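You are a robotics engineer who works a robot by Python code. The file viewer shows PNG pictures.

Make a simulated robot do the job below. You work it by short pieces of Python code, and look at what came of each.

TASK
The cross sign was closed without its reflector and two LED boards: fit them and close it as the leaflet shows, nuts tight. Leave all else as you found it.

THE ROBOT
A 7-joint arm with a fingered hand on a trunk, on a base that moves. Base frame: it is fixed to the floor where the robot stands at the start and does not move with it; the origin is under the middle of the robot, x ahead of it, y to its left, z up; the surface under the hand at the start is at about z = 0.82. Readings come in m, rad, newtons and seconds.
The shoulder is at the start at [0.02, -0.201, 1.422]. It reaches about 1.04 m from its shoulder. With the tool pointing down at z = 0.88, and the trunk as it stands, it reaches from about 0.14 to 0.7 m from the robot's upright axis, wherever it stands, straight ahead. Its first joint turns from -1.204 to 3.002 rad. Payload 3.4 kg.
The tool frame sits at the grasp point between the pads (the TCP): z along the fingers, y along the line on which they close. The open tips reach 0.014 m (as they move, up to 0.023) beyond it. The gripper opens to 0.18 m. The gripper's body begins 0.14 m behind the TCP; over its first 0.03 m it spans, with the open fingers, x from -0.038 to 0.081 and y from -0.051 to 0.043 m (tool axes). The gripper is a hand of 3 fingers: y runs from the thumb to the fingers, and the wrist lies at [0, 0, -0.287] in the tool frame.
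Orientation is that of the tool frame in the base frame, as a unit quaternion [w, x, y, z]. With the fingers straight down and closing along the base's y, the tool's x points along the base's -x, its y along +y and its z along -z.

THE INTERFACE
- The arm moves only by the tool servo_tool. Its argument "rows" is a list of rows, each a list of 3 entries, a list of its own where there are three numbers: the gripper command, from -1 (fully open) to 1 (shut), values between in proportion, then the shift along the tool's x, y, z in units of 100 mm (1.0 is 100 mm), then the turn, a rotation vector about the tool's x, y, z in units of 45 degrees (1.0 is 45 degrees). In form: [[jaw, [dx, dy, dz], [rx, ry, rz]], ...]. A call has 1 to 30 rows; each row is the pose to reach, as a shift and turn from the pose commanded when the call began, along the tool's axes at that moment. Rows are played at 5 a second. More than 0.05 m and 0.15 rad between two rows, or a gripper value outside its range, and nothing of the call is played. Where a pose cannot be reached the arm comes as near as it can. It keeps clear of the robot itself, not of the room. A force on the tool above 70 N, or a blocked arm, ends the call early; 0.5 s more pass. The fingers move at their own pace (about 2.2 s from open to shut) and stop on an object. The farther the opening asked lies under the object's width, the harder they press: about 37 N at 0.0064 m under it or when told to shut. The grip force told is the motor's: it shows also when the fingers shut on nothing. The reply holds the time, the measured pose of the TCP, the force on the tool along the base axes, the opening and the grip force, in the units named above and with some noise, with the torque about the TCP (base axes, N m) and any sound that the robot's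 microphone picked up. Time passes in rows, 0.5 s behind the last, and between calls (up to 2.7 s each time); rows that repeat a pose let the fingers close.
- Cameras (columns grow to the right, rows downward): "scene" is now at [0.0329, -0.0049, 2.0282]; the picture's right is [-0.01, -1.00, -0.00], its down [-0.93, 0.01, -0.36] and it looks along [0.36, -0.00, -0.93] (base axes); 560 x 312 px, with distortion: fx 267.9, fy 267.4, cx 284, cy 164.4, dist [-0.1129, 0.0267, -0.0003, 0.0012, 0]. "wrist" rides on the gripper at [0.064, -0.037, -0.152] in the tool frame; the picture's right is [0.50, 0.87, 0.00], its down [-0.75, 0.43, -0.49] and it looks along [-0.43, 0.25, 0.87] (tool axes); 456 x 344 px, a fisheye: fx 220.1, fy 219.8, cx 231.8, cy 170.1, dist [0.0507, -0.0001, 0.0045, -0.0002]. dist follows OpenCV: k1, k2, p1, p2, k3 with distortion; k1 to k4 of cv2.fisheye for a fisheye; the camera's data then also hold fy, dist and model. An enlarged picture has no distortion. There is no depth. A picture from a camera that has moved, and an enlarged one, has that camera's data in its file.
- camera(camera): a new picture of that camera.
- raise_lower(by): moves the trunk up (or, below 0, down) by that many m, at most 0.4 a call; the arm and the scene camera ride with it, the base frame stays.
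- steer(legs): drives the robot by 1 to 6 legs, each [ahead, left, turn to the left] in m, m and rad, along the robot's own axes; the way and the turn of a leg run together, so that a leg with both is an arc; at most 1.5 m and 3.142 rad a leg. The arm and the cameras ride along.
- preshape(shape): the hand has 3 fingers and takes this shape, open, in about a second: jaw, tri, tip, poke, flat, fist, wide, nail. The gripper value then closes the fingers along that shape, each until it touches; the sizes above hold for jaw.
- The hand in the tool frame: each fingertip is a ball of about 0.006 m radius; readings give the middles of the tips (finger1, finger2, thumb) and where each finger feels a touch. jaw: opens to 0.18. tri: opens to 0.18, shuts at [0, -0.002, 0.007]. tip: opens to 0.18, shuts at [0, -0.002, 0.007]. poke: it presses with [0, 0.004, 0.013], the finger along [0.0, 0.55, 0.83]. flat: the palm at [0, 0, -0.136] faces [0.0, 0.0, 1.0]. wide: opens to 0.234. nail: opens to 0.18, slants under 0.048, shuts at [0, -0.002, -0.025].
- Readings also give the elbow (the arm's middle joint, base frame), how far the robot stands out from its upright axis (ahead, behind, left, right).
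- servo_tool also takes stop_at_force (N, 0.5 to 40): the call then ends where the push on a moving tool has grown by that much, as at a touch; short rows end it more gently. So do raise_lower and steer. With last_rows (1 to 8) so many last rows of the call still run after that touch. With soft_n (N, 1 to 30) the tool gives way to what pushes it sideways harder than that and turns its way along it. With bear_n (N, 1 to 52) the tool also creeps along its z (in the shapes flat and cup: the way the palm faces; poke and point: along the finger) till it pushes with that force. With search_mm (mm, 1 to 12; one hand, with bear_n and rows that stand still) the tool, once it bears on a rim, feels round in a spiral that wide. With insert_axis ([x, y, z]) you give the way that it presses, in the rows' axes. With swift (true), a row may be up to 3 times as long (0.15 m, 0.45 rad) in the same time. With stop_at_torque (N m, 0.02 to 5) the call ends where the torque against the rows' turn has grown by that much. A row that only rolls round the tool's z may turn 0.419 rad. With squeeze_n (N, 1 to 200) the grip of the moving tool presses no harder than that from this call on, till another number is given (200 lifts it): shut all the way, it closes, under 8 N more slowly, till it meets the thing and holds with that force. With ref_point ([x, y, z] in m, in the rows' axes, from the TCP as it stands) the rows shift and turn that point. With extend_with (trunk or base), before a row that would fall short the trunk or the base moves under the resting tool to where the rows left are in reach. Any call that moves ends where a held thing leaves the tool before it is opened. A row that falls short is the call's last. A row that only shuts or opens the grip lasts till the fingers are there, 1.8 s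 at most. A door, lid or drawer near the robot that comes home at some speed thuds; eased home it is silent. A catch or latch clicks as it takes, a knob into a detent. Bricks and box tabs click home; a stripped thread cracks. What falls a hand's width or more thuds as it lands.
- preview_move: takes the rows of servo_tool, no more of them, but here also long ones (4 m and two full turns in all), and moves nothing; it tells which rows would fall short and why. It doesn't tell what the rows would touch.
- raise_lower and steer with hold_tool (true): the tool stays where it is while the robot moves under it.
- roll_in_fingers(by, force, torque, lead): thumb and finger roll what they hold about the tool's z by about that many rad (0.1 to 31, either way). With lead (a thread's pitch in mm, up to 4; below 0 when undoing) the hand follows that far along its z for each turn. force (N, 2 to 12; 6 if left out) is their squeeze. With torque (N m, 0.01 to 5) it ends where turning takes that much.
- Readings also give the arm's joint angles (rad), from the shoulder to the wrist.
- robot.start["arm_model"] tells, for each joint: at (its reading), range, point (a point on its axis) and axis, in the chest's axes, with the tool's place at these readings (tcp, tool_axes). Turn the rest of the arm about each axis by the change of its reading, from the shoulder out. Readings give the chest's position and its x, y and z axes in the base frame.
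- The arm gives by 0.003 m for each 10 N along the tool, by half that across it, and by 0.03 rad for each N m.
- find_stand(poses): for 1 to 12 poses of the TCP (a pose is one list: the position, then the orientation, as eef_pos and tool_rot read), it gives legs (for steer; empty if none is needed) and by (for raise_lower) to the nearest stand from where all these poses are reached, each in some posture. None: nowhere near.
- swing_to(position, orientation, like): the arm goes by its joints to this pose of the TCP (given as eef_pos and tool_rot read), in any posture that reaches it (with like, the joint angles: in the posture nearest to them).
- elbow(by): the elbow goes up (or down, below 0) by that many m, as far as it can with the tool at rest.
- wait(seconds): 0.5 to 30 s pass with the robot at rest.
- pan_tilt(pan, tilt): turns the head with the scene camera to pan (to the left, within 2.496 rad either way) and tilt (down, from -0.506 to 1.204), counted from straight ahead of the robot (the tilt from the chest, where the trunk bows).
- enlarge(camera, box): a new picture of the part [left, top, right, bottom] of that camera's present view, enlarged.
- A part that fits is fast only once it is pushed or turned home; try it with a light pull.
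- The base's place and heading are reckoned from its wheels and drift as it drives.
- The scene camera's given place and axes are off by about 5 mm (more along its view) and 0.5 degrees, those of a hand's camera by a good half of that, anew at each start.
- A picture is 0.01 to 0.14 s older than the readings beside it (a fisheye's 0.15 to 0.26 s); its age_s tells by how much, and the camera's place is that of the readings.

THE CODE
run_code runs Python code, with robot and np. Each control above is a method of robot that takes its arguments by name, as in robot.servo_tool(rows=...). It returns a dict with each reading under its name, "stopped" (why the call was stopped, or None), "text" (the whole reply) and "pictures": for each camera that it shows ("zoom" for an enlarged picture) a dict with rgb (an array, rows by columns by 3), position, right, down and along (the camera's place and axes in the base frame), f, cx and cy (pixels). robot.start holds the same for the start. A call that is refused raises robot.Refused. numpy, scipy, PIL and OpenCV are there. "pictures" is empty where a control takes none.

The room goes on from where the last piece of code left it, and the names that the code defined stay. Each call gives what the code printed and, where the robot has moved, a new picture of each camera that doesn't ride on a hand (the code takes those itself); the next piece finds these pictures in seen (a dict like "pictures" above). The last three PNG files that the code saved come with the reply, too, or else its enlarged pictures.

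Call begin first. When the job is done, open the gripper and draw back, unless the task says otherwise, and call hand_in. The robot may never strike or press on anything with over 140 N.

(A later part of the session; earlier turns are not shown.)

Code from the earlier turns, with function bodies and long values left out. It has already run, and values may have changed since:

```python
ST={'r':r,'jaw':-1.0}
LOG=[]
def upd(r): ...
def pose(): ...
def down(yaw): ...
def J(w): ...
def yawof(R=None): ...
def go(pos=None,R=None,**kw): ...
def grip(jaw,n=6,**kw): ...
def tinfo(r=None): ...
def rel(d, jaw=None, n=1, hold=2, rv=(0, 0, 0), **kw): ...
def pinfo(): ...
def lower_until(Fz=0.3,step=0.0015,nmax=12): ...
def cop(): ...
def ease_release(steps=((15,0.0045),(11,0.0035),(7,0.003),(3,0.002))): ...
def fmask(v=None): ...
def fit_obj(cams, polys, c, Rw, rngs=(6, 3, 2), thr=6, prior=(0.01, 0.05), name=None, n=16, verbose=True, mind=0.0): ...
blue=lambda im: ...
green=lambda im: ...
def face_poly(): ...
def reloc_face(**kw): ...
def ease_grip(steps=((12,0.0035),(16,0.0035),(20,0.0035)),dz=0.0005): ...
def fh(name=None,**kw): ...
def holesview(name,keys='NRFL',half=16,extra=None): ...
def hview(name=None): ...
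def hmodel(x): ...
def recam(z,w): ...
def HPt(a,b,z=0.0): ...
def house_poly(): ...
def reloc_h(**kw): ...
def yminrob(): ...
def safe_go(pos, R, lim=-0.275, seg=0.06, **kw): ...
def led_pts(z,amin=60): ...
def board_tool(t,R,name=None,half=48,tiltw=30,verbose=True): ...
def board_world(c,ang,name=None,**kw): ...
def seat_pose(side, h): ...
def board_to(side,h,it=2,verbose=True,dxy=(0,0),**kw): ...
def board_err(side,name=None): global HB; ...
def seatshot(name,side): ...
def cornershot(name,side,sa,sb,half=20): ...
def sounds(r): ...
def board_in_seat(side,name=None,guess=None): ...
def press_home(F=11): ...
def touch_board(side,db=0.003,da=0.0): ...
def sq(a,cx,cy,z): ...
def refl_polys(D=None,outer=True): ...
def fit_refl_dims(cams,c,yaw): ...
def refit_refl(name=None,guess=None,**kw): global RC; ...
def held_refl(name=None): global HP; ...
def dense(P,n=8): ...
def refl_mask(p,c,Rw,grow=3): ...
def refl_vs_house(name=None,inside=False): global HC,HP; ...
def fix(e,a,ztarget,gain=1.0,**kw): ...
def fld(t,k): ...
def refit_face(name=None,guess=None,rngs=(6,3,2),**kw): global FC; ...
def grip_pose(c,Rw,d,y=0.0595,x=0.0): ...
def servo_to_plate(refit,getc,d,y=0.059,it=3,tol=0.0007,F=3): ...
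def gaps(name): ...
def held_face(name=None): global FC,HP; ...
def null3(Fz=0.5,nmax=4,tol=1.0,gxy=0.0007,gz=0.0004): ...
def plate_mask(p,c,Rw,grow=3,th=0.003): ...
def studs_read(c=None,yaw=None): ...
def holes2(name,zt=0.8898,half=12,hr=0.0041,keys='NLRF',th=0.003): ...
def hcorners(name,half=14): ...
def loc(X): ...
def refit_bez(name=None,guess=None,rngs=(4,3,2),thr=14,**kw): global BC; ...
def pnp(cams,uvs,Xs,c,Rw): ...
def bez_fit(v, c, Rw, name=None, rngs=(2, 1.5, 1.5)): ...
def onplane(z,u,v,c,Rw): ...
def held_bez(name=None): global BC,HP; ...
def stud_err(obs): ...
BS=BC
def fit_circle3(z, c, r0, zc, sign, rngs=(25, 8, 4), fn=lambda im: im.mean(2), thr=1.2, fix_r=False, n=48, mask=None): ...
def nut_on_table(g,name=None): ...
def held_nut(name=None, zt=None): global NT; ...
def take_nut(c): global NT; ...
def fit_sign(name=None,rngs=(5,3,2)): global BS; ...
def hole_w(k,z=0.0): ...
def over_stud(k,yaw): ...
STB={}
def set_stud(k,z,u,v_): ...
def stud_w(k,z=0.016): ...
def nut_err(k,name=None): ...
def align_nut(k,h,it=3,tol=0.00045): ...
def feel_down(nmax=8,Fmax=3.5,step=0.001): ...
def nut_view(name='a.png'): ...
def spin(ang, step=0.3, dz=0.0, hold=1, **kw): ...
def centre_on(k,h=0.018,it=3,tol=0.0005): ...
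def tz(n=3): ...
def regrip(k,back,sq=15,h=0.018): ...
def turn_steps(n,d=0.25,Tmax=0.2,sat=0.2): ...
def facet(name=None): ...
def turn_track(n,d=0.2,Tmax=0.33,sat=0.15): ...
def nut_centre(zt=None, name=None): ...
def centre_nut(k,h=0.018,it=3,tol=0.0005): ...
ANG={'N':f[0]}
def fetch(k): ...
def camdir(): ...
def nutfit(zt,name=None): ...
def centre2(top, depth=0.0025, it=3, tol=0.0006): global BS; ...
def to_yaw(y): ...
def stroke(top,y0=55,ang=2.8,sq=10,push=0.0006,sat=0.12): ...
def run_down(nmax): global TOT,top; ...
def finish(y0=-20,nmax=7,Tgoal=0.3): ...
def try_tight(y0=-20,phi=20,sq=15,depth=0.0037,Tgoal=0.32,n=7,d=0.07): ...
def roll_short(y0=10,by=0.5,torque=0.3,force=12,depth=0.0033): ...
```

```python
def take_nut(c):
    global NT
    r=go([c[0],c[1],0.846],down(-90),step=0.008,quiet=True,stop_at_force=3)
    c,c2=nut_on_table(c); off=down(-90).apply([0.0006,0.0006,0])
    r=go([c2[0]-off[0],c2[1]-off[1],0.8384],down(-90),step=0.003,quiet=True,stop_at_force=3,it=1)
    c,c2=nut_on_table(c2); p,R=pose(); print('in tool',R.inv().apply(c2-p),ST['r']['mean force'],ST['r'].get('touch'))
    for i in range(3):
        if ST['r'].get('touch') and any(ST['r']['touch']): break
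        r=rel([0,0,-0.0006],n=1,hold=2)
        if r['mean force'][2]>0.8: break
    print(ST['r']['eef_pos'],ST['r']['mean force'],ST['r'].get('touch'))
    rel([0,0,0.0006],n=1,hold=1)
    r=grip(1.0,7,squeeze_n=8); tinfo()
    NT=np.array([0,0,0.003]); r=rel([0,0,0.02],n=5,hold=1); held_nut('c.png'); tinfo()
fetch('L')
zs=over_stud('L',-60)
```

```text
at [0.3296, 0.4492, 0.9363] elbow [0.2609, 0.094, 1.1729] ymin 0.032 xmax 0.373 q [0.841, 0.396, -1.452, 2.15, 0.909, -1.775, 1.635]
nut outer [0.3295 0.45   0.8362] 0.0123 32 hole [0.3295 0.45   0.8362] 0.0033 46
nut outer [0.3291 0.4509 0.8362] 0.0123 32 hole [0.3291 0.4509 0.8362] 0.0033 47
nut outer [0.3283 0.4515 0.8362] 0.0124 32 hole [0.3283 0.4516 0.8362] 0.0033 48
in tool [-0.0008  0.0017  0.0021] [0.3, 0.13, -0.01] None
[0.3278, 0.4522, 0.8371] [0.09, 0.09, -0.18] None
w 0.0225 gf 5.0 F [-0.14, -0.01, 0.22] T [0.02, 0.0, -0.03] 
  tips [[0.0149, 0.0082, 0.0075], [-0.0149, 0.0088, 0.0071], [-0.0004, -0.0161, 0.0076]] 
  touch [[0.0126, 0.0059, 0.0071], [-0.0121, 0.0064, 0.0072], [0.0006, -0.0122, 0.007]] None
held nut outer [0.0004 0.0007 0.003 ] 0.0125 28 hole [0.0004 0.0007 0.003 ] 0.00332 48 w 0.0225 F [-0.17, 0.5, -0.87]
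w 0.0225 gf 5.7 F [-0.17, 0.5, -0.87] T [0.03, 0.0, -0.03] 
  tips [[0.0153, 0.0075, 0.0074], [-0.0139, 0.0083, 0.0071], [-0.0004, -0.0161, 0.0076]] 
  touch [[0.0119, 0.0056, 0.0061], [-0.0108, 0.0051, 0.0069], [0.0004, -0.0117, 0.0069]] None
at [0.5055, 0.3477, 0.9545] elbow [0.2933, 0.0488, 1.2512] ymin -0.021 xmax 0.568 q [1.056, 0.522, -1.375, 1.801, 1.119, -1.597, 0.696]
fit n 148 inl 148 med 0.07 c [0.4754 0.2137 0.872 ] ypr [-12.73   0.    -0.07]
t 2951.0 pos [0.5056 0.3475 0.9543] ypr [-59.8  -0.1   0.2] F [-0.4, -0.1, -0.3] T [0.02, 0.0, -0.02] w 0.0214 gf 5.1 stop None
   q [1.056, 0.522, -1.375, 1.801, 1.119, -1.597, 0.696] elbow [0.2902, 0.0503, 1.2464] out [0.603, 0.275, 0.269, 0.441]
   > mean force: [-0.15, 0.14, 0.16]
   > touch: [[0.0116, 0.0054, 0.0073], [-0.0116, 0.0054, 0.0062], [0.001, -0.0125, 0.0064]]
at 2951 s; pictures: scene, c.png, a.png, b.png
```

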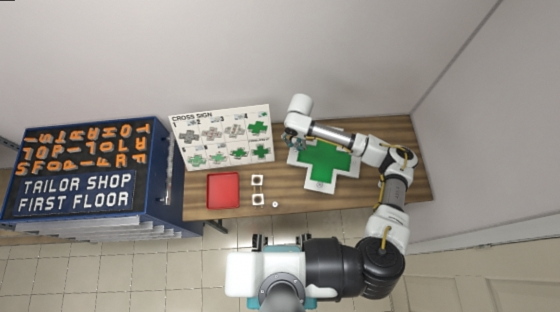

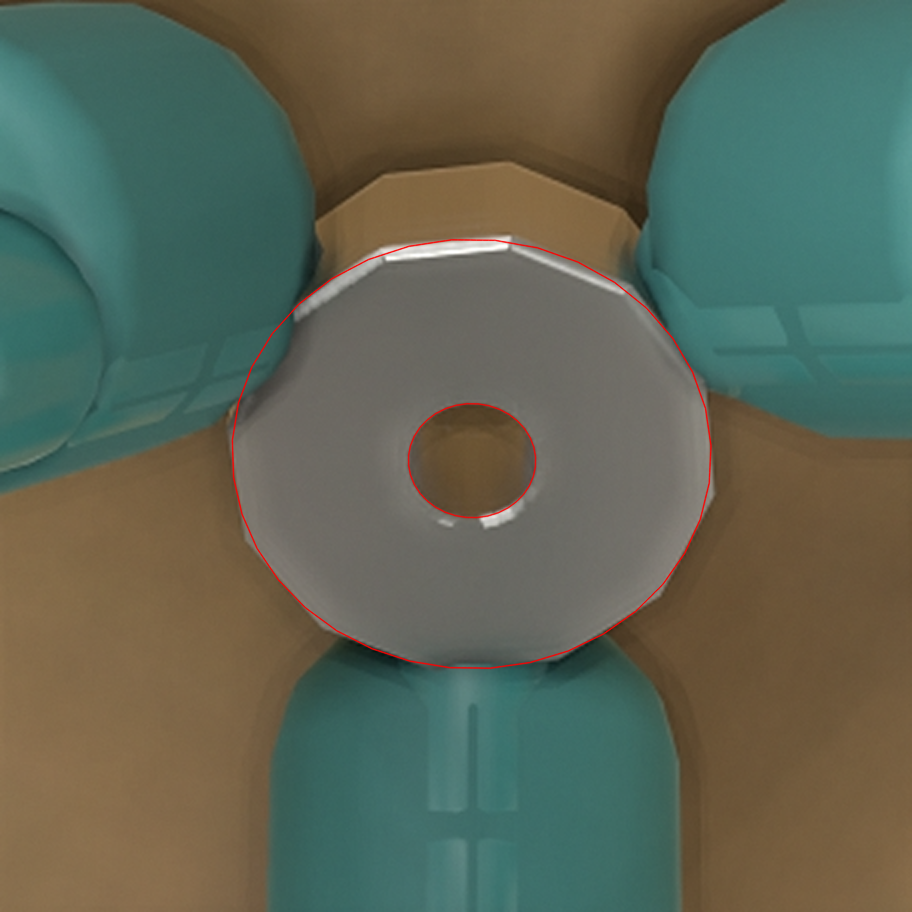

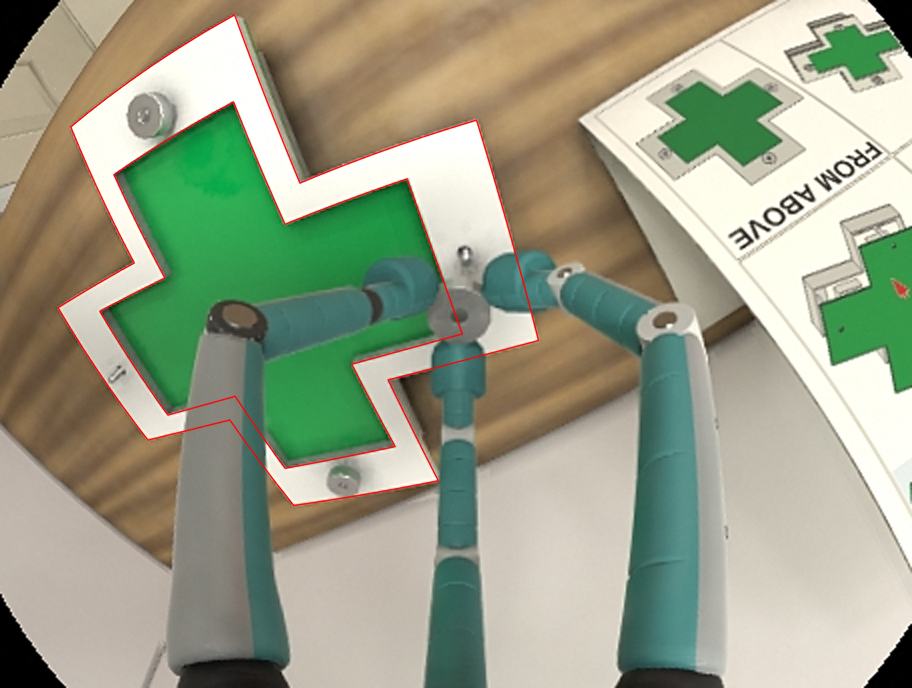

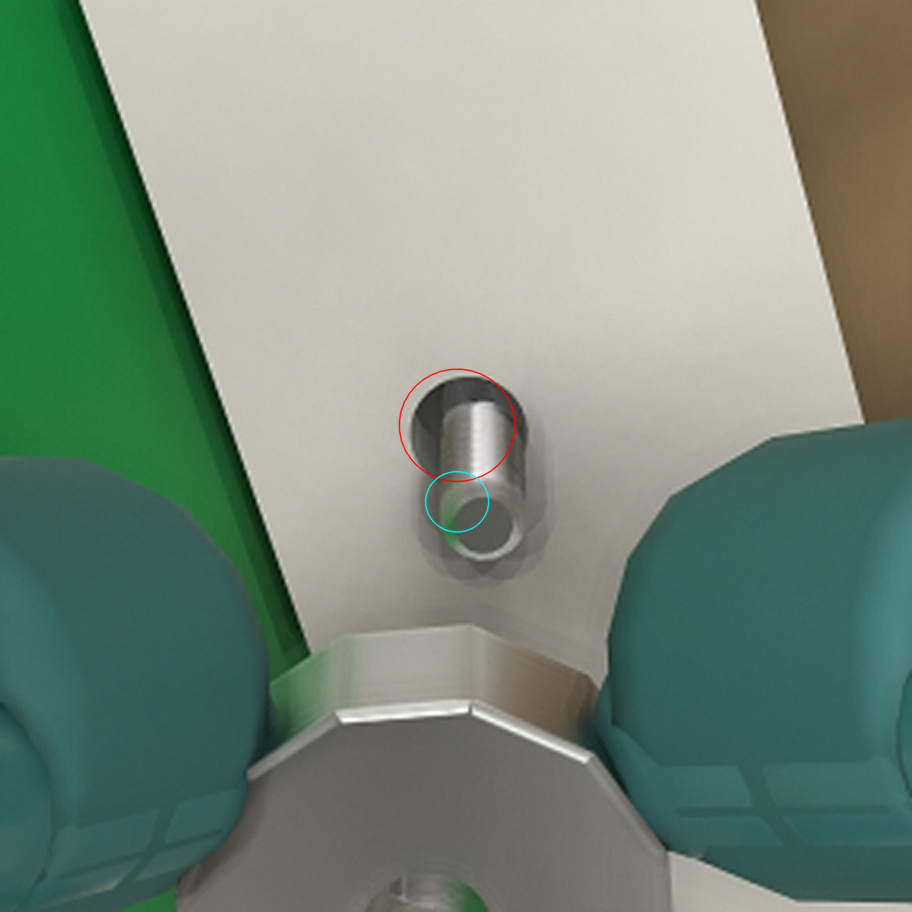

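```python
set_stud('L',zs,483,524); STB['L']=STB['L']+BS[1].inv().apply(camdir()*0.0006); held_nut(zt=0.002)
e=align_nut('L',0.012,it=1); held_nut(); e=align_nut('L',0.0035,it=4)
feel_down(22,Fmax=2.2); e,ax=nut_err('L'); held_nut('a.png')
```

```text
L stud in bezel frame [  1.9649 140.2333  16.1682]
held nut outer [0.0006 0.0004 0.002 ] 0.01215 24 hole [0.0008 0.     0.002 ] 0.00331 43 w 0.0214 F [-0.05, 0.55, -0.45]
fit n 149 inl 149 med 0.07 c [0.4754 0.2138 0.872 ] ypr [-12.71  -0.02  -0.09]
   nut bottom - stud tip mm [-2.31 -2.34 49.82] axis [0.11 0.2 ] F [-0.27, -0.07, -0.11]
fit n 151 inl 148 med 0.05 c [0.4758 0.2144 0.8732] ypr [-12.61   0.05  -0.14]
   nut bottom - stud tip mm [ 0.33  0.19 11.07] axis [0.06 0.1 ] F [-0.07, -0.01, -0.29]
held nut outer [0.0006 0.0004 0.002 ] 0.0123 26 hole [0.0005 0.0001 0.002 ] 0.00357 27 w 0.0217 F [0.19, 0.1, -0.23]
fit n 151 inl 149 med 0.05 c [0.4758 0.2144 0.8731] ypr [-12.62   0.03  -0.15]
   nut bottom - stud tip mm [ 0.53 -0.07 11.19] axis [0.06 0.1 ] F [0.02, 0.16, -0.05]
fit n 151 inl 149 med 0.06 c [0.4746 0.2137 0.8722] ypr [-12.63  -0.06  -0.12]
   nut bottom - stud tip mm [-0.34 -0.05  3.69] axis [ 0.08 -0.31] F [-0.33, -0.06, -0.32]
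[0.5082, 0.3503, 0.9087] [-0.04, -0.22, -0.52] [0.01, 0.03, -0.01] 0.0216 []
[0.5081, 0.3505, 0.9071] [-0.27, 0.08, -0.53] [0.03, 0.0, -0.01] 0.0216 []
[0.5073, 0.3522, 0.9057] [-0.24, 0.16, -0.22] [-0.01, -0.01, 0.0] 0.0216 []
[0.5073, 0.3522, 0.9058] [-0.02, 0.17, -0.33] [-0.04, -0.03, 0.01] 0.0216 []
[0.5069, 0.3508, 0.9033] [0.17, -0.05, -0.44] [0.02, -0.01, -0.03] 0.0215 []
[0.5077, 0.3499, 0.9019] [0.37, -0.01, -0.07] [-0.03, 0.0, -0.01] 0.0215 []
[0.507, 0.3512, 0.9027] [0.25, 0.01, -0.54] [0.03, -0.03, -0.01] 0.0215 []
[0.5068, 0.3508, 0.9012] [-0.18, -0.55, -0.32] [0.0, -0.01, -0.02] 0.0215 []
[0.507, 0.3501, 0.9003] [-0.47, -0.15, -0.28] [-0.01, 0.02, 0.01] 0.0215 []
[0.5076, 0.3515, 0.8972] [0.13, -0.12, -0.4] [0.03, -0.02, 0.0] 0.0214 []
[0.5077, 0.3516, 0.8969] [0.43, -0.31, -0.64] [0.0, 0.01, -0.03] 0.0216 []
[0.5089, 0.3506, 0.897] [-0.39, 0.02, -0.51] [0.0, -0.01, 0.02] 0.0215 []
[0.509, 0.3507, 0.8966] [0.18, 0.15, -0.52] [0.01, -0.01, 0.0] 0.0214 []
[0.5082, 0.3511, 0.8943] [1.03, -0.29, -1.11] [0.0, 0.01, -0.02] 0.0212 []
[0.5083, 0.351, 0.894] [0.78, -0.7, -0.16] [-0.04, 0.01, 0.04] 0.0214 []
[0.5088, 0.3501, 0.8943] [0.0, 0.84, 2.07] [-0.03, 0.01, 0.0] 0.0219 []
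[0.5088, 0.3501, 0.8942] [-0.09, 0.98, 2.89] [0.01, -0.01, 0.01] 0.0219 []
fit n 149 inl 147 med 0.06 c [0.4763 0.2142 0.8729] ypr [-12.71  -0.05  -0.1 ]
   nut bottom - stud tip mm [  0.17  -0.45 -11.23] axis [ 0.08 -0.31] F [-0.11, 0.55, 3.34]
held nut outer [0.0008 0.0001 0.002 ] 0.01246 31 hole [0.0009 0.     0.002 ] 0.0033 45 w 0.0219 F [0.16, 0.77, 2.98]
at 2977 s; pictures: scene, a.png
```

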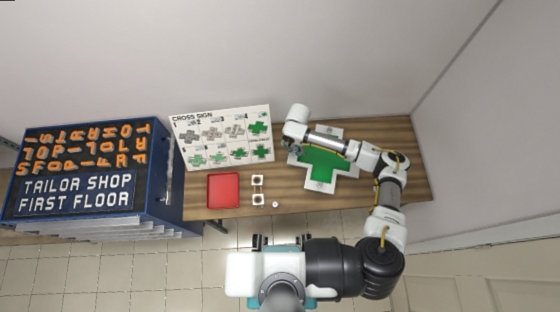

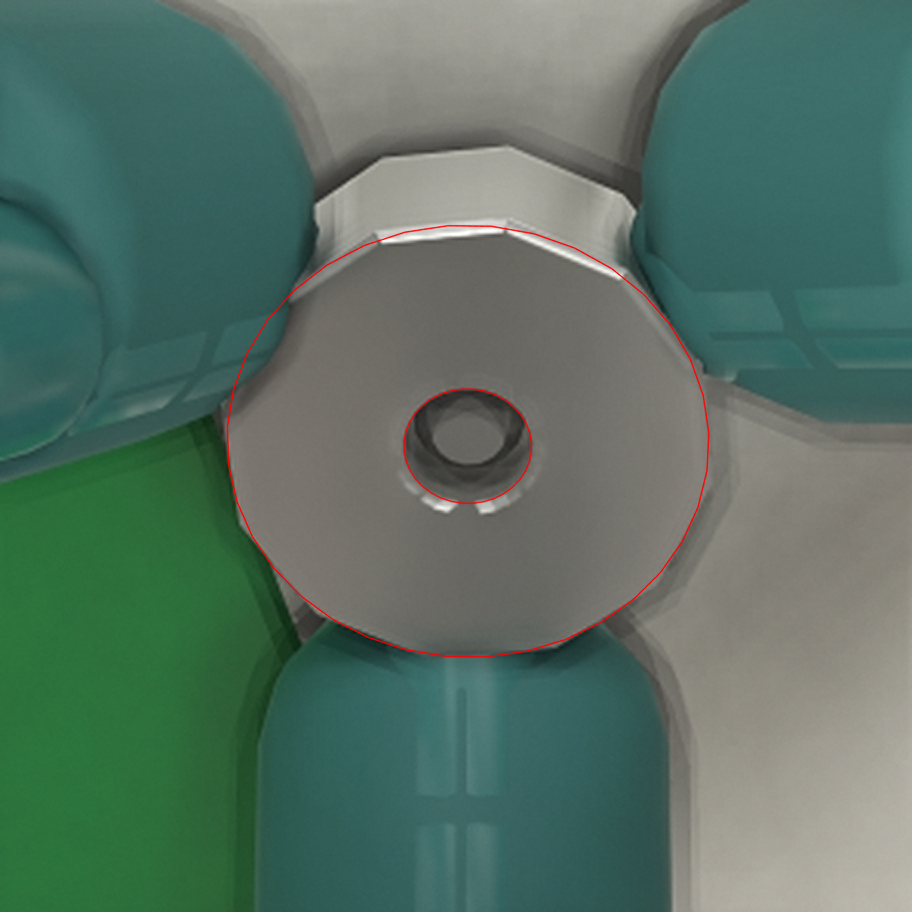

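```python
top=0.0147+0.0048; TOT=0
for i in range(2):
    d,r,im=stroke(top,push=0.0012); TOT+=d; top-=d/6283*0.95
    if r['stopped']: break
if not r['stopped']: run_down(9)
```

```text
top 0.0195 e [-0.1 -0.3 -0.1] sc 8.7 w 0.0221 0.0221 F0 [0.51, -0.08, 0.44] | turned 2.81 F [-1.29, -0.6, 1.82] Tz 0.01 xmax 0.561 ymin -0.004  []
top 0.0191 e [ 0.3  0.  -0.2] sc 8.9 w 0.022 0.0229 F0 [-0.12, -0.2, 0.03] | turned 2.8 F [0.62, -0.55, 0.55] Tz 0.03 xmax 0.562 ymin -0.004  []
top 0.0187 e [-0.3 -0.1  0.2] sc 9.0 w 0.0232 0.0228 F0 [0.17, 0.44, 0.17] | turned 2.8 F [-0.47, -0.75, -0.04] Tz 0.01 xmax 0.561 ymin -0.004  []
top 0.0182 e [-0.5  0.  -0.3] sc 8.6 w 0.022 0.0221 F0 [-0.11, -0.06, 0.23] | turned 2.8 F [0.08, 2.79, -0.06] Tz 0.04 xmax 0.561 ymin -0.005  []
top 0.0178 e [-0.2  0.2 -0.1] sc 8.6 w 0.0223 0.0237 F0 [0.27, 0.24, 0.07] | turned 2.8 F [-1.8, -0.17, 0.18] Tz -0.03 xmax 0.561 ymin -0.005  []
top 0.0173 e [-0.1 -0.   0.4] sc 8.4 w 0.0201 0.021 F0 [0.5, -0.93, 0.16] | turned 2.8 F [-1.09, 2.18, 0.07] Tz -0.02 xmax 0.561 ymin -0.003  []
top 0.0169 e [-0.2 -0.1 -0.2] sc 8.5 w 0.0221 0.0221 F0 [0.04, -0.06, -0.03] | turned 2.8 F [-2.48, 0.63, 0.11] Tz 0.05 xmax 0.561 ymin -0.005  []
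top 0.0165 e [ 0.2  0.2 -0.3] sc 8.7 w 0.0223 0.0216 F0 [-0.15, -0.27, 0.07] | turned 2.8 F [-0.34, 0.39, 0.35] Tz 0.03 xmax 0.561 ymin -0.006  []
top 0.016 e [-0.5 -0.2  0.1] sc 8.5 w 0.0193 0.0199 F0 [0.34, 0.19, 0.1] | turned 2.8 F [-1.58, 0.16, -0.05] Tz 0.0 xmax 0.561 ymin -0.004  []
top 0.0156 e [ 0.1  0.4 -0.2] sc 8.7 w 0.0216 0.0208 F0 [0.2, -0.11, 0.17] | turned 2.44 F [-0.9, 0.4, -0.3] Tz 0.09 xmax 0.556 ymin -0.008 stopped in row 13: the torque grew by the amount asked; the commanded pose is now the measured one []
total 27.655806030481386
at 3096 s; pictures: scene, a.png
```

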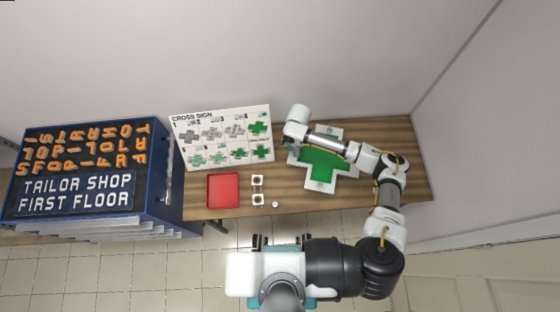

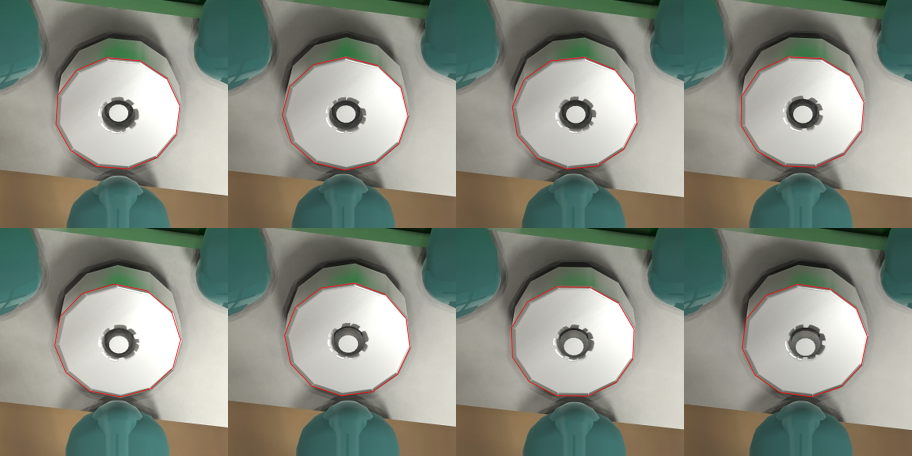

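```python
def tighten(nmax=12,y0=10):
    still=0; tot=0
    for i in range(nmax):
        m,r=roll_short(y0=y0+7*(i%4),by=0.4); tot+=m
        still=still+1 if abs(m)<2 else 0
        if still>=3 or (r['stopped'] and still>=1): break
    print('total moved',round(tot,1))
tighten()
```

```text
angle 20.1 -> 16.7 moved 3.3 off [-0.4  0.7] yaw -12.7 ['fingers rolled: 0.401', 'strokes: 1'] None
angle 16.9 -> 15.4 moved 1.5 off [1.  1.1] yaw -6.0 ['fingers rolled: 0.401', 'strokes: 1'] None
angle 15.6 -> 15.5 moved 0.1 off [2.5 1.3] yaw 1.3 ['fingers rolled: 0.401', 'strokes: 1'] None
angle 15.8 -> 8.1 moved 7.7 off [1.  0.4] yaw 8.0 ['fingers rolled: 0.401', 'strokes: 1'] None
angle 8.3 -> 8.0 moved 0.3 off [2.5 2. ] yaw -13.0 ['fingers rolled: 0.401', 'strokes: 1'] None
angle 7.8 -> 7.4 moved 0.4 off [1.6 0.8] yaw -5.8 ['fingers rolled: 0.401', 'strokes: 1'] None
angle 8.1 -> 7.2 moved 0.9 off [0.9 1. ] yaw 1.3 ['fingers rolled: 0.401', 'strokes: 1'] None
total moved 14.3
at 3178 s; pictures: scene, a.png
```

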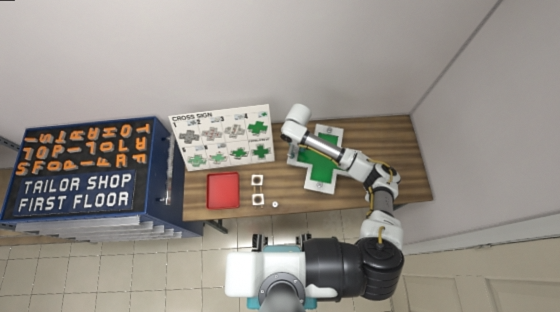

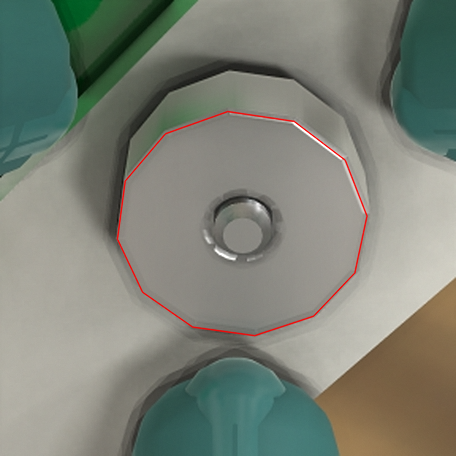

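```python
def try_tight(y0=-20,phi=24,sq=15,depth=0.0033,Tgoal=0.32,n=8,d=0.08,Fz=3.5,ref=-0.003,verbose=True):
    grip(J(0.037),3); to_yaw(y0); e,a,sc,im=centre2(0.0147,depth=depth)
    ph=(yawof()+180-a)%30; dy=(phi-ph+15)%30-15; to_yaw(yawof()+dy); e,a,sc,im=centre2(0.0147,depth=depth)
    grip(1.0,5,squeeze_n=sq)
    for i in range(5):
        if ST['r']['mean force'][2]>Fz-0.8: break
        rel([0,0,-0.0008],n=1,hold=2)
    print('open angle',round(a,1),'phase',round((yawof()+180-a)%30,1),'w',ST['r']['width'],'gf',ST['r']['gripper_force'],ST['r']['mean force']); T=0; Tm=0; prev=a; tot=0; log=[]
    for i in range(n):
        r=spin(d,step=0.04,hold=2,ref_point=[0,ref,0]); T=tz(2); Tm=max(T,Tm); F=np.array(ST['r']['mean force']); an=nutfit(depth,'b.png')[1]; p,R=pose()
        m=(prev-an+10)%30-10; tot+=m; prev=an; log.append((round(float(T),2),round(float(tot))))
        if verbose: print('  T',round(T,2),'moved',round(tot,1),'phase',round((yawof()+180-an)%30,1),'F tool',R.inv().apply(F).round(1),'w',r['width'],r['fingertips'])
        if any('heard' in s for s in sounds(r)): print(sounds(r))
        if T>Tgoal or np.hypot(*F[:2])>6.5 or r['width']<0.0175 or T<Tm-0.1 or min(t[2] for t in r['fingertips'])<0.003: break
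    spin(-0.08,step=0.04,hold=1,ref_point=[0,ref,0]); rel([0,0,0.0015],n=1,hold=0); grip(J(0.040),4); rel([0,0,0.001],n=1,hold=1)
    C,a2,sc,im=nutfit(depth,'a.png'); print('  log',log,'final angle',round(a2,1),'off',(C[:2]*1000).round(1)); return tot,Tm,a2,log
res=try_tight()
```

```text
open angle 6.3 phase 24.4 w 0.0204 gf 14.9 [0.88, -3.63, 3.53]
  T 0.04 moved -0.5 phase 19.4 F tool [-2.7 -1.9 -4.4] w 0.0208 [[0.0147, 0.0069, 0.0067], [-0.011, 0.0091, 0.0077], [0.0007, -0.0151, 0.0054]]
  T 0.15 moved -1.8 phase 13.9 F tool [-2.7 -1.6 -3.4] w 0.0213 [[0.0163, 0.0072, 0.0068], [-0.0109, 0.0089, 0.0064], [0.0007, -0.0151, 0.0054]]
  T 0.24 moved 2.4 phase 13.7 F tool [-1.2 -3.6 -5.1] w 0.0214 [[0.0154, 0.0084, 0.007], [-0.0123, 0.0078, 0.0071], [0.0007, -0.0151, 0.0054]]
  T 0.24 moved 7.3 phase 14.0 F tool [-0.9 -3.5 -4.6] w 0.0215 [[0.0154, 0.0084, 0.007], [-0.0123, 0.0078, 0.0071], [0.0007, -0.0151, 0.0054]]
  T 0.27 moved 11.9 phase 13.9 F tool [-1.8 -2.9 -4.5] w 0.022 [[0.0154, 0.0084, 0.007], [-0.0135, 0.0067, 0.0069], [0.0007, -0.0151, 0.0054]]
  T 0.26 moved 16.2 phase 13.6 F tool [-0.2 -4.2 -4.8] w 0.0219 [[0.0154, 0.0084, 0.007], [-0.0122, 0.0071, 0.0062], [0.0007, -0.0151, 0.0054]]
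  T 0.27 moved 20.9 phase 13.7 F tool [-1.1 -2.9 -4.8] w 0.0219 [[0.0154, 0.0084, 0.007], [-0.012, 0.0077, 0.007], [0.0007, -0.0151, 0.0054]]
  T 0.29 moved 24.0 phase 12.2 F tool [-0.1 -4.1 -4.6] w 0.0219 [[0.0154, 0.0084, 0.007], [-0.012, 0.0077, 0.007], [0.0007, -0.0151, 0.0054]]
  log [(0.04, 0), (0.15, -2), (0.23, 2), (0.23, 7), (0.27, 12), (0.26, 16), (0.27, 21), (0.29, 24)] final angle 13.5 off [0.7 1. ]
at 3207 s; pictures: scene, b.png, a.png
```

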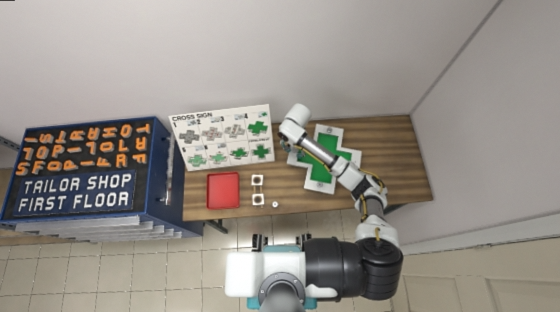

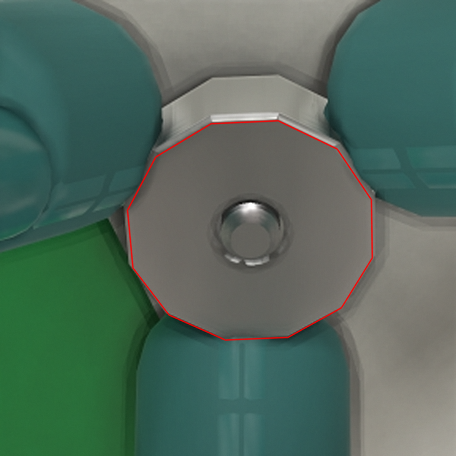

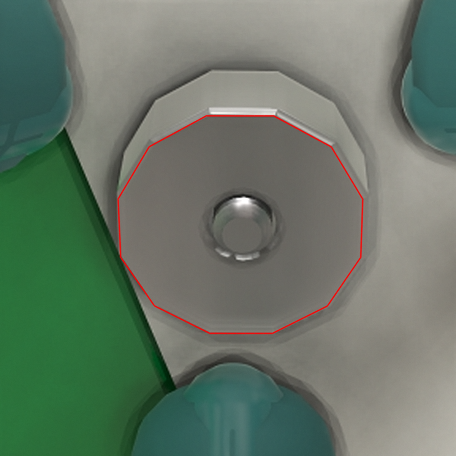

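```python
for j in range(2):
    res=try_tight(Tgoal=0.37,n=9)
    if res[1]>0.37: break
```

```text
open angle 12.6 phase 24.4 w 0.0217 gf 14.8 [-2.5, -0.36, 2.81]
  T 0.06 moved 0.1 phase 20.0 F tool [ 1.6 -2.6 -3.1] w 0.0217 [[0.0146, 0.0069, 0.0071], [-0.0133, 0.0083, 0.0066], [-0.0003, -0.0152, 0.005]]
  T 0.18 moved 0.5 phase 16.4 F tool [ 1.9 -2.5 -2.5] w 0.0217 [[0.0146, 0.0069, 0.0071], [-0.0133, 0.0083, 0.0066], [-0.0003, -0.0152, 0.005]]
  T 0.12 moved 1.2 phase 12.4 F tool [ 1.5 -0.4 -3.3] w 0.0216 [[0.0146, 0.0069, 0.0071], [-0.0129, 0.0089, 0.0069], [-0.0003, -0.0152, 0.005]]
  T 0.01 moved 17.5 phase 23.5 F tool [-4.9 -6.1 -2.1] w 0.0139 [[-0.0143, 0.0102, -0.0018], [-0.0045, -0.0099, 0.0016], [-0.0007, -0.0119, 0.0049]]
  log [(0.06, 0), (0.18, 0), (0.12, 1), (0.01, 17)] final angle 13.8 off [2.6 2.1]
open angle 12.8 phase 24.0 w 0.022 gf 14.2 [-4.3, -1.11, 3.67]
  T 0.11 moved 0.7 phase 20.6 F tool [ 3.1 -3.3 -3.8] w 0.0223 [[0.0146, 0.0069, 0.0061], [-0.0126, 0.0078, 0.0069], [0.0004, -0.0161, 0.0067]]
  T 0.14 moved 0.5 phase 15.9 F tool [ 3.5 -3.1 -3.9] w 0.0218 [[0.0146, 0.0069, 0.0061], [-0.0119, 0.0092, 0.008], [-0.0002, -0.015, 0.0056]]
  T -0.02 moved 5.8 phase 15.9 F tool [ -1.2 -10.4  -6.1] w 0.0113 [[-0.014, 0.0054, -0.0026], [-0.005, -0.0099, 0.0025], [-0.0004, -0.0111, 0.0062]]
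  log [(0.11, 1), (0.14, 1), (-0.01, 6)] final angle 13.5 off [ 0.3 -0.8]
at 3249 s; pictures: scene, b.png, a.png
```

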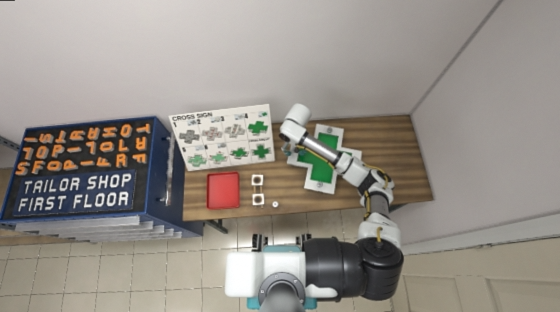

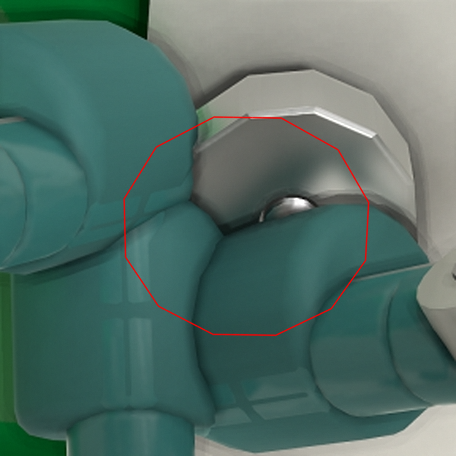

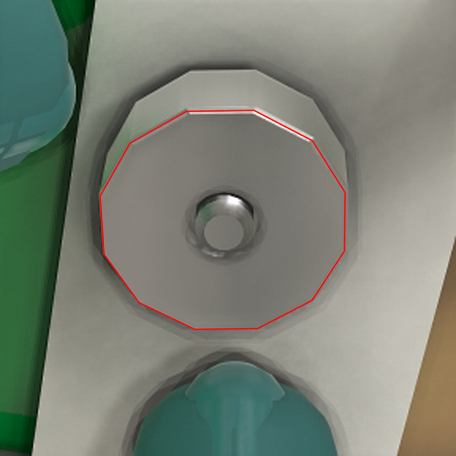

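```python
def quick(y0=-20,phi=24,sq=14,depth=0.003,ang=0.45,step=0.113,sat=0.3,ref=0.0,dz=0.0012):
    grip(J(0.037),3); to_yaw(y0); e,a,sc,im=centre2(0.0147,depth=depth)
    ph=(yawof()+180-a)%30; dy=(phi-ph+15)%30-15; to_yaw(yawof()+dy); e,a,sc,im=centre2(0.0147,depth=depth,it=2)
    grip(1.0,3,squeeze_n=sq); y1=yawof()
    r=spin(ang,step=step,dz=dz,hold=0,ref_point=[0,ref,0],stop_at_torque=sat); y2=yawof(); p,R=pose()
    s='T %.2f F %s w %.4f hand %.0f %s'%(r['ft_torque'][2],R.inv().apply(r['force']).round(1),r['width'],y1-y2,'STOP' if r['stopped'] else '')
    h=[x for x in sounds(r) if 'heard' in x]
    grip(J(0.040),4); rel([0,0,0.0012],n=1,hold=1); C,a2,sc,im=nutfit(depth,'a.png'); m=(a-a2+4)%30-4
    print('phi',phi,'sq',sq,s,'| angle',round(a,1),'->',round(a2,1),'moved',round(m,1),h); return m,r
for phi,sq in((24,14),(18,14),(24,11),(18,11)):
    m,r=quick(phi=phi,sq=sq)
fit_sign();
```

```text
phi 24 sq 14 T 0.21 F [ 0.5 -2.3  0.1] w 0.0198 hand 26  | angle 13.7 -> 13.4 moved 0.3 []
phi 18 sq 14 T 0.26 F [-1.4 -1.  -0.2] w 0.0205 hand 26  | angle 14.3 -> 13.0 moved 1.4 []
phi 24 sq 11 T 0.18 F [-2.9 -0.7 -0.4] w 0.0215 hand 26  | angle 13.2 -> 13.3 moved -0.1 []
phi 18 sq 11 T 0.24 F [-2.3 -1.6  0.9] w 0.0205 hand 26  | angle 12.7 -> 12.8 moved -0.1 []
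fit n 143 inl 139 med 0.06 c [0.4748 0.2142 0.8718] ypr [-12.75   0.02  -0.07]
at 3292 s; pictures: scene, a.png
```

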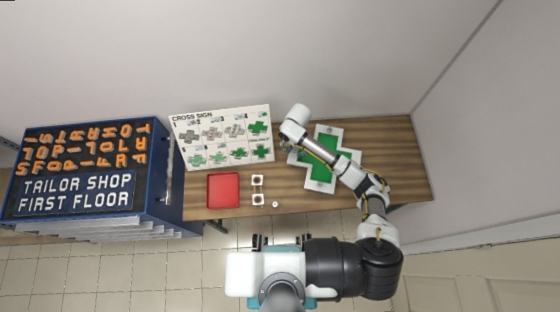

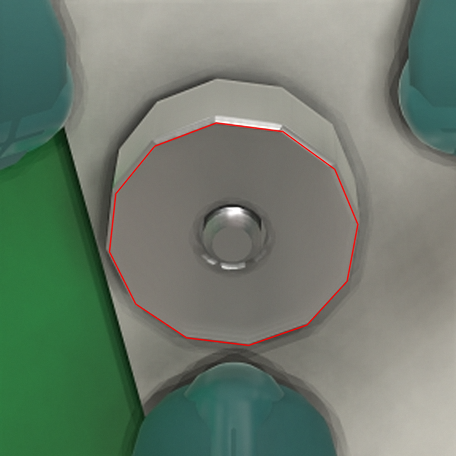

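```python
for phi,sq in((16,17),(14,19),(17,20)):
    m,r=quick(phi=phi,sq=sq,sat=0.33,ang=0.42,step=0.14)
    if np.hypot(*r['force'][:2])>9: break
fit_sign();
```

```text
phi 16 sq 17 T 0.21 F [-2.7 -0.9 -0.3] w 0.0222 hand 24  | angle 12.4 -> 12.8 moved -0.4 []
phi 14 sq 19 T 0.19 F [-2.8  0.9 -0.4] w 0.0213 hand 23  | angle 11.9 -> 12.3 moved -0.4 []
phi 17 sq 20 T 0.26 F [-1.5  1.6 -0.4] w 0.0210 hand 24  | angle 12.1 -> 11.2 moved 0.9 []
fit n 145 inl 143 med 0.06 c [0.4757 0.2146 0.8722] ypr [-12.73   0.11  -0.17]
at 3322 s; pictures: scene, a.png
```

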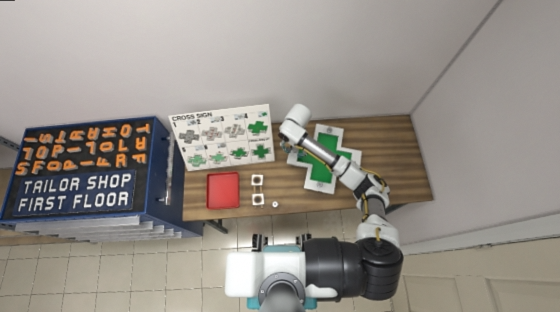

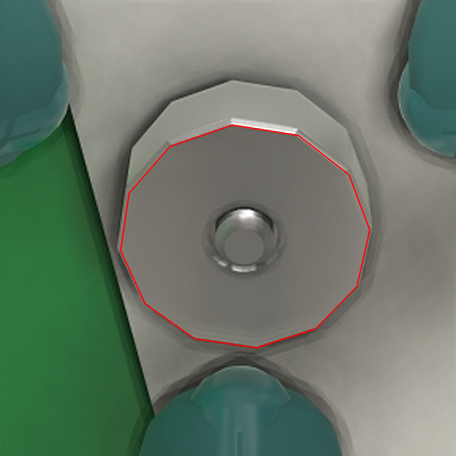

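```python
for phi,sq in((20,15),(26,15),(18,17)):
    m,r=quick(phi=phi,sq=sq,sat=0.33,ang=0.66,step=0.11)
    if np.hypot(*r['force'][:2])>9: break
fit_sign();
```

```text
phi 20 sq 15 T 0.30 F [-2.1  1.3  0.5] w 0.0228 hand 37  | angle 10.7 -> 4.6 moved 6.0 []
phi 26 sq 15 T 0.30 F [1.7 2.2 0.4] w 0.0225 hand 37  | angle 4.5 -> 0.5 moved 4.0 []
phi 18 sq 17 T 0.20 F [ 1.9 -4.1 -0.5] w 0.0206 hand 37  | angle 0.8 -> 0.7 moved 0.2 []
fit n 129 inl 128 med 0.05 c [0.4756 0.2151 0.8723] ypr [-12.81   0.08  -0.15]
at 3365 s; pictures: scene, a.png
```

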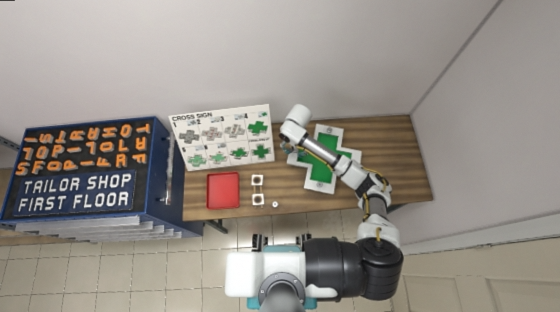

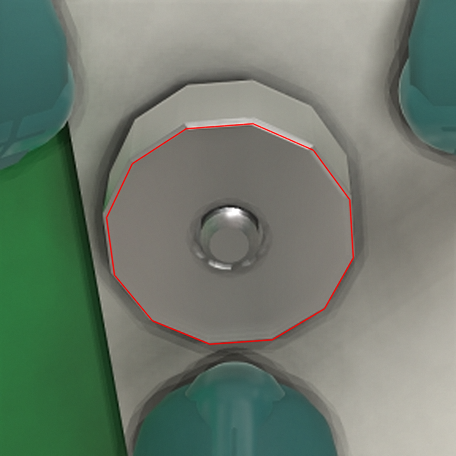

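```python
ANG['L']=0.7
rel([0,0,0.02],n=4,hold=0,stop_at_force=4); rel([0,0,0.03],n=2,hold=0)
fetch('R')
zs=over_stud('R',-20)
```

```text
at [0.2647, 0.4442, 0.935] elbow [0.2547, 0.087, 1.1709] ymin 0.022 xmax 0.336 q [0.829, 0.424, -1.566, 2.306, 0.857, -1.787, 1.796]
nut outer [0.2634 0.4451 0.8362] 0.0124 33 hole [0.2634 0.4451 0.8362] 0.0033 45
nut outer [0.2622 0.4457 0.8362] 0.0123 33 hole [0.2622 0.4457 0.8362] 0.0033 46
nut outer [0.263  0.446  0.8362] 0.0123 33 hole [0.263  0.446  0.8362] 0.0033 48
in tool [0.0011 0.0011 0.0025] [-0.2, -0.3, -0.02] None
[0.262, 0.4433, 0.8356] [-0.4, -0.05, 0.15] None
w 0.0205 gf 5.9 F [0.0, 0.0, 0.03] T [0.03, 0.01, -0.03] 
  tips [[0.0149, 0.0088, 0.0071], [-0.0159, 0.0094, 0.0073], [0.0001, -0.0139, 0.0072]] 
  touch [[0.011, 0.0076, 0.0075], [-0.0117, 0.007, 0.0067], [-0.0004, -0.0094, 0.0068]] None
held nut outer [-0.      0.0026  0.003 ] 0.01218 20 hole [0.     0.0032 0.003 ] 0.0033 48 w 0.0212 F [0.15, -0.03, 0.02]
w 0.0212 gf 6.0 F [0.15, -0.03, 0.02] T [-0.02, 0.02, 0.0] 
  tips [[0.0149, 0.0088, 0.0071], [-0.0159, 0.0094, 0.0073], [0.0001, -0.0139, 0.0072]] 
  touch [[0.0107, 0.009, 0.0065], [-0.0117, 0.0067, 0.0065], [-0.0012, -0.0084, 0.0075]] None
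at [0.4452, 0.0793, 0.9544] elbow [0.1521, -0.1237, 1.3378] ymin -0.199 xmax 0.516 q [1.14, 1.147, -1.536, 2.016, 1.248, -1.33, -0.323]
fit n 145 inl 142 med 0.07 c [0.476  0.2125 0.8728] ypr [-12.73  -0.05   0.01]
t 3401.9 pos [0.4452 0.0792 0.954 ] ypr [-19.9  -0.    0.1] F [0.5, 0.5, -0.3] T [0.0, 0.0, -0.01] w 0.0209 gf 5.8 stop None
   q [1.14, 1.147, -1.536, 2.014, 1.246, -1.328, -0.323] elbow [0.1531, -0.1203, 1.3388] out [0.551, 0.277, 0.269, 0.619]
   > mean force: [-0.21, 0.36, -0.24]
   > touch: [[0.0104, 0.008, 0.0067], [-0.0126, 0.0071, 0.0063], [-0.0017, -0.0105, 0.0069]]
at 3402 s; pictures: scene, c.png, a.png, b.png
```

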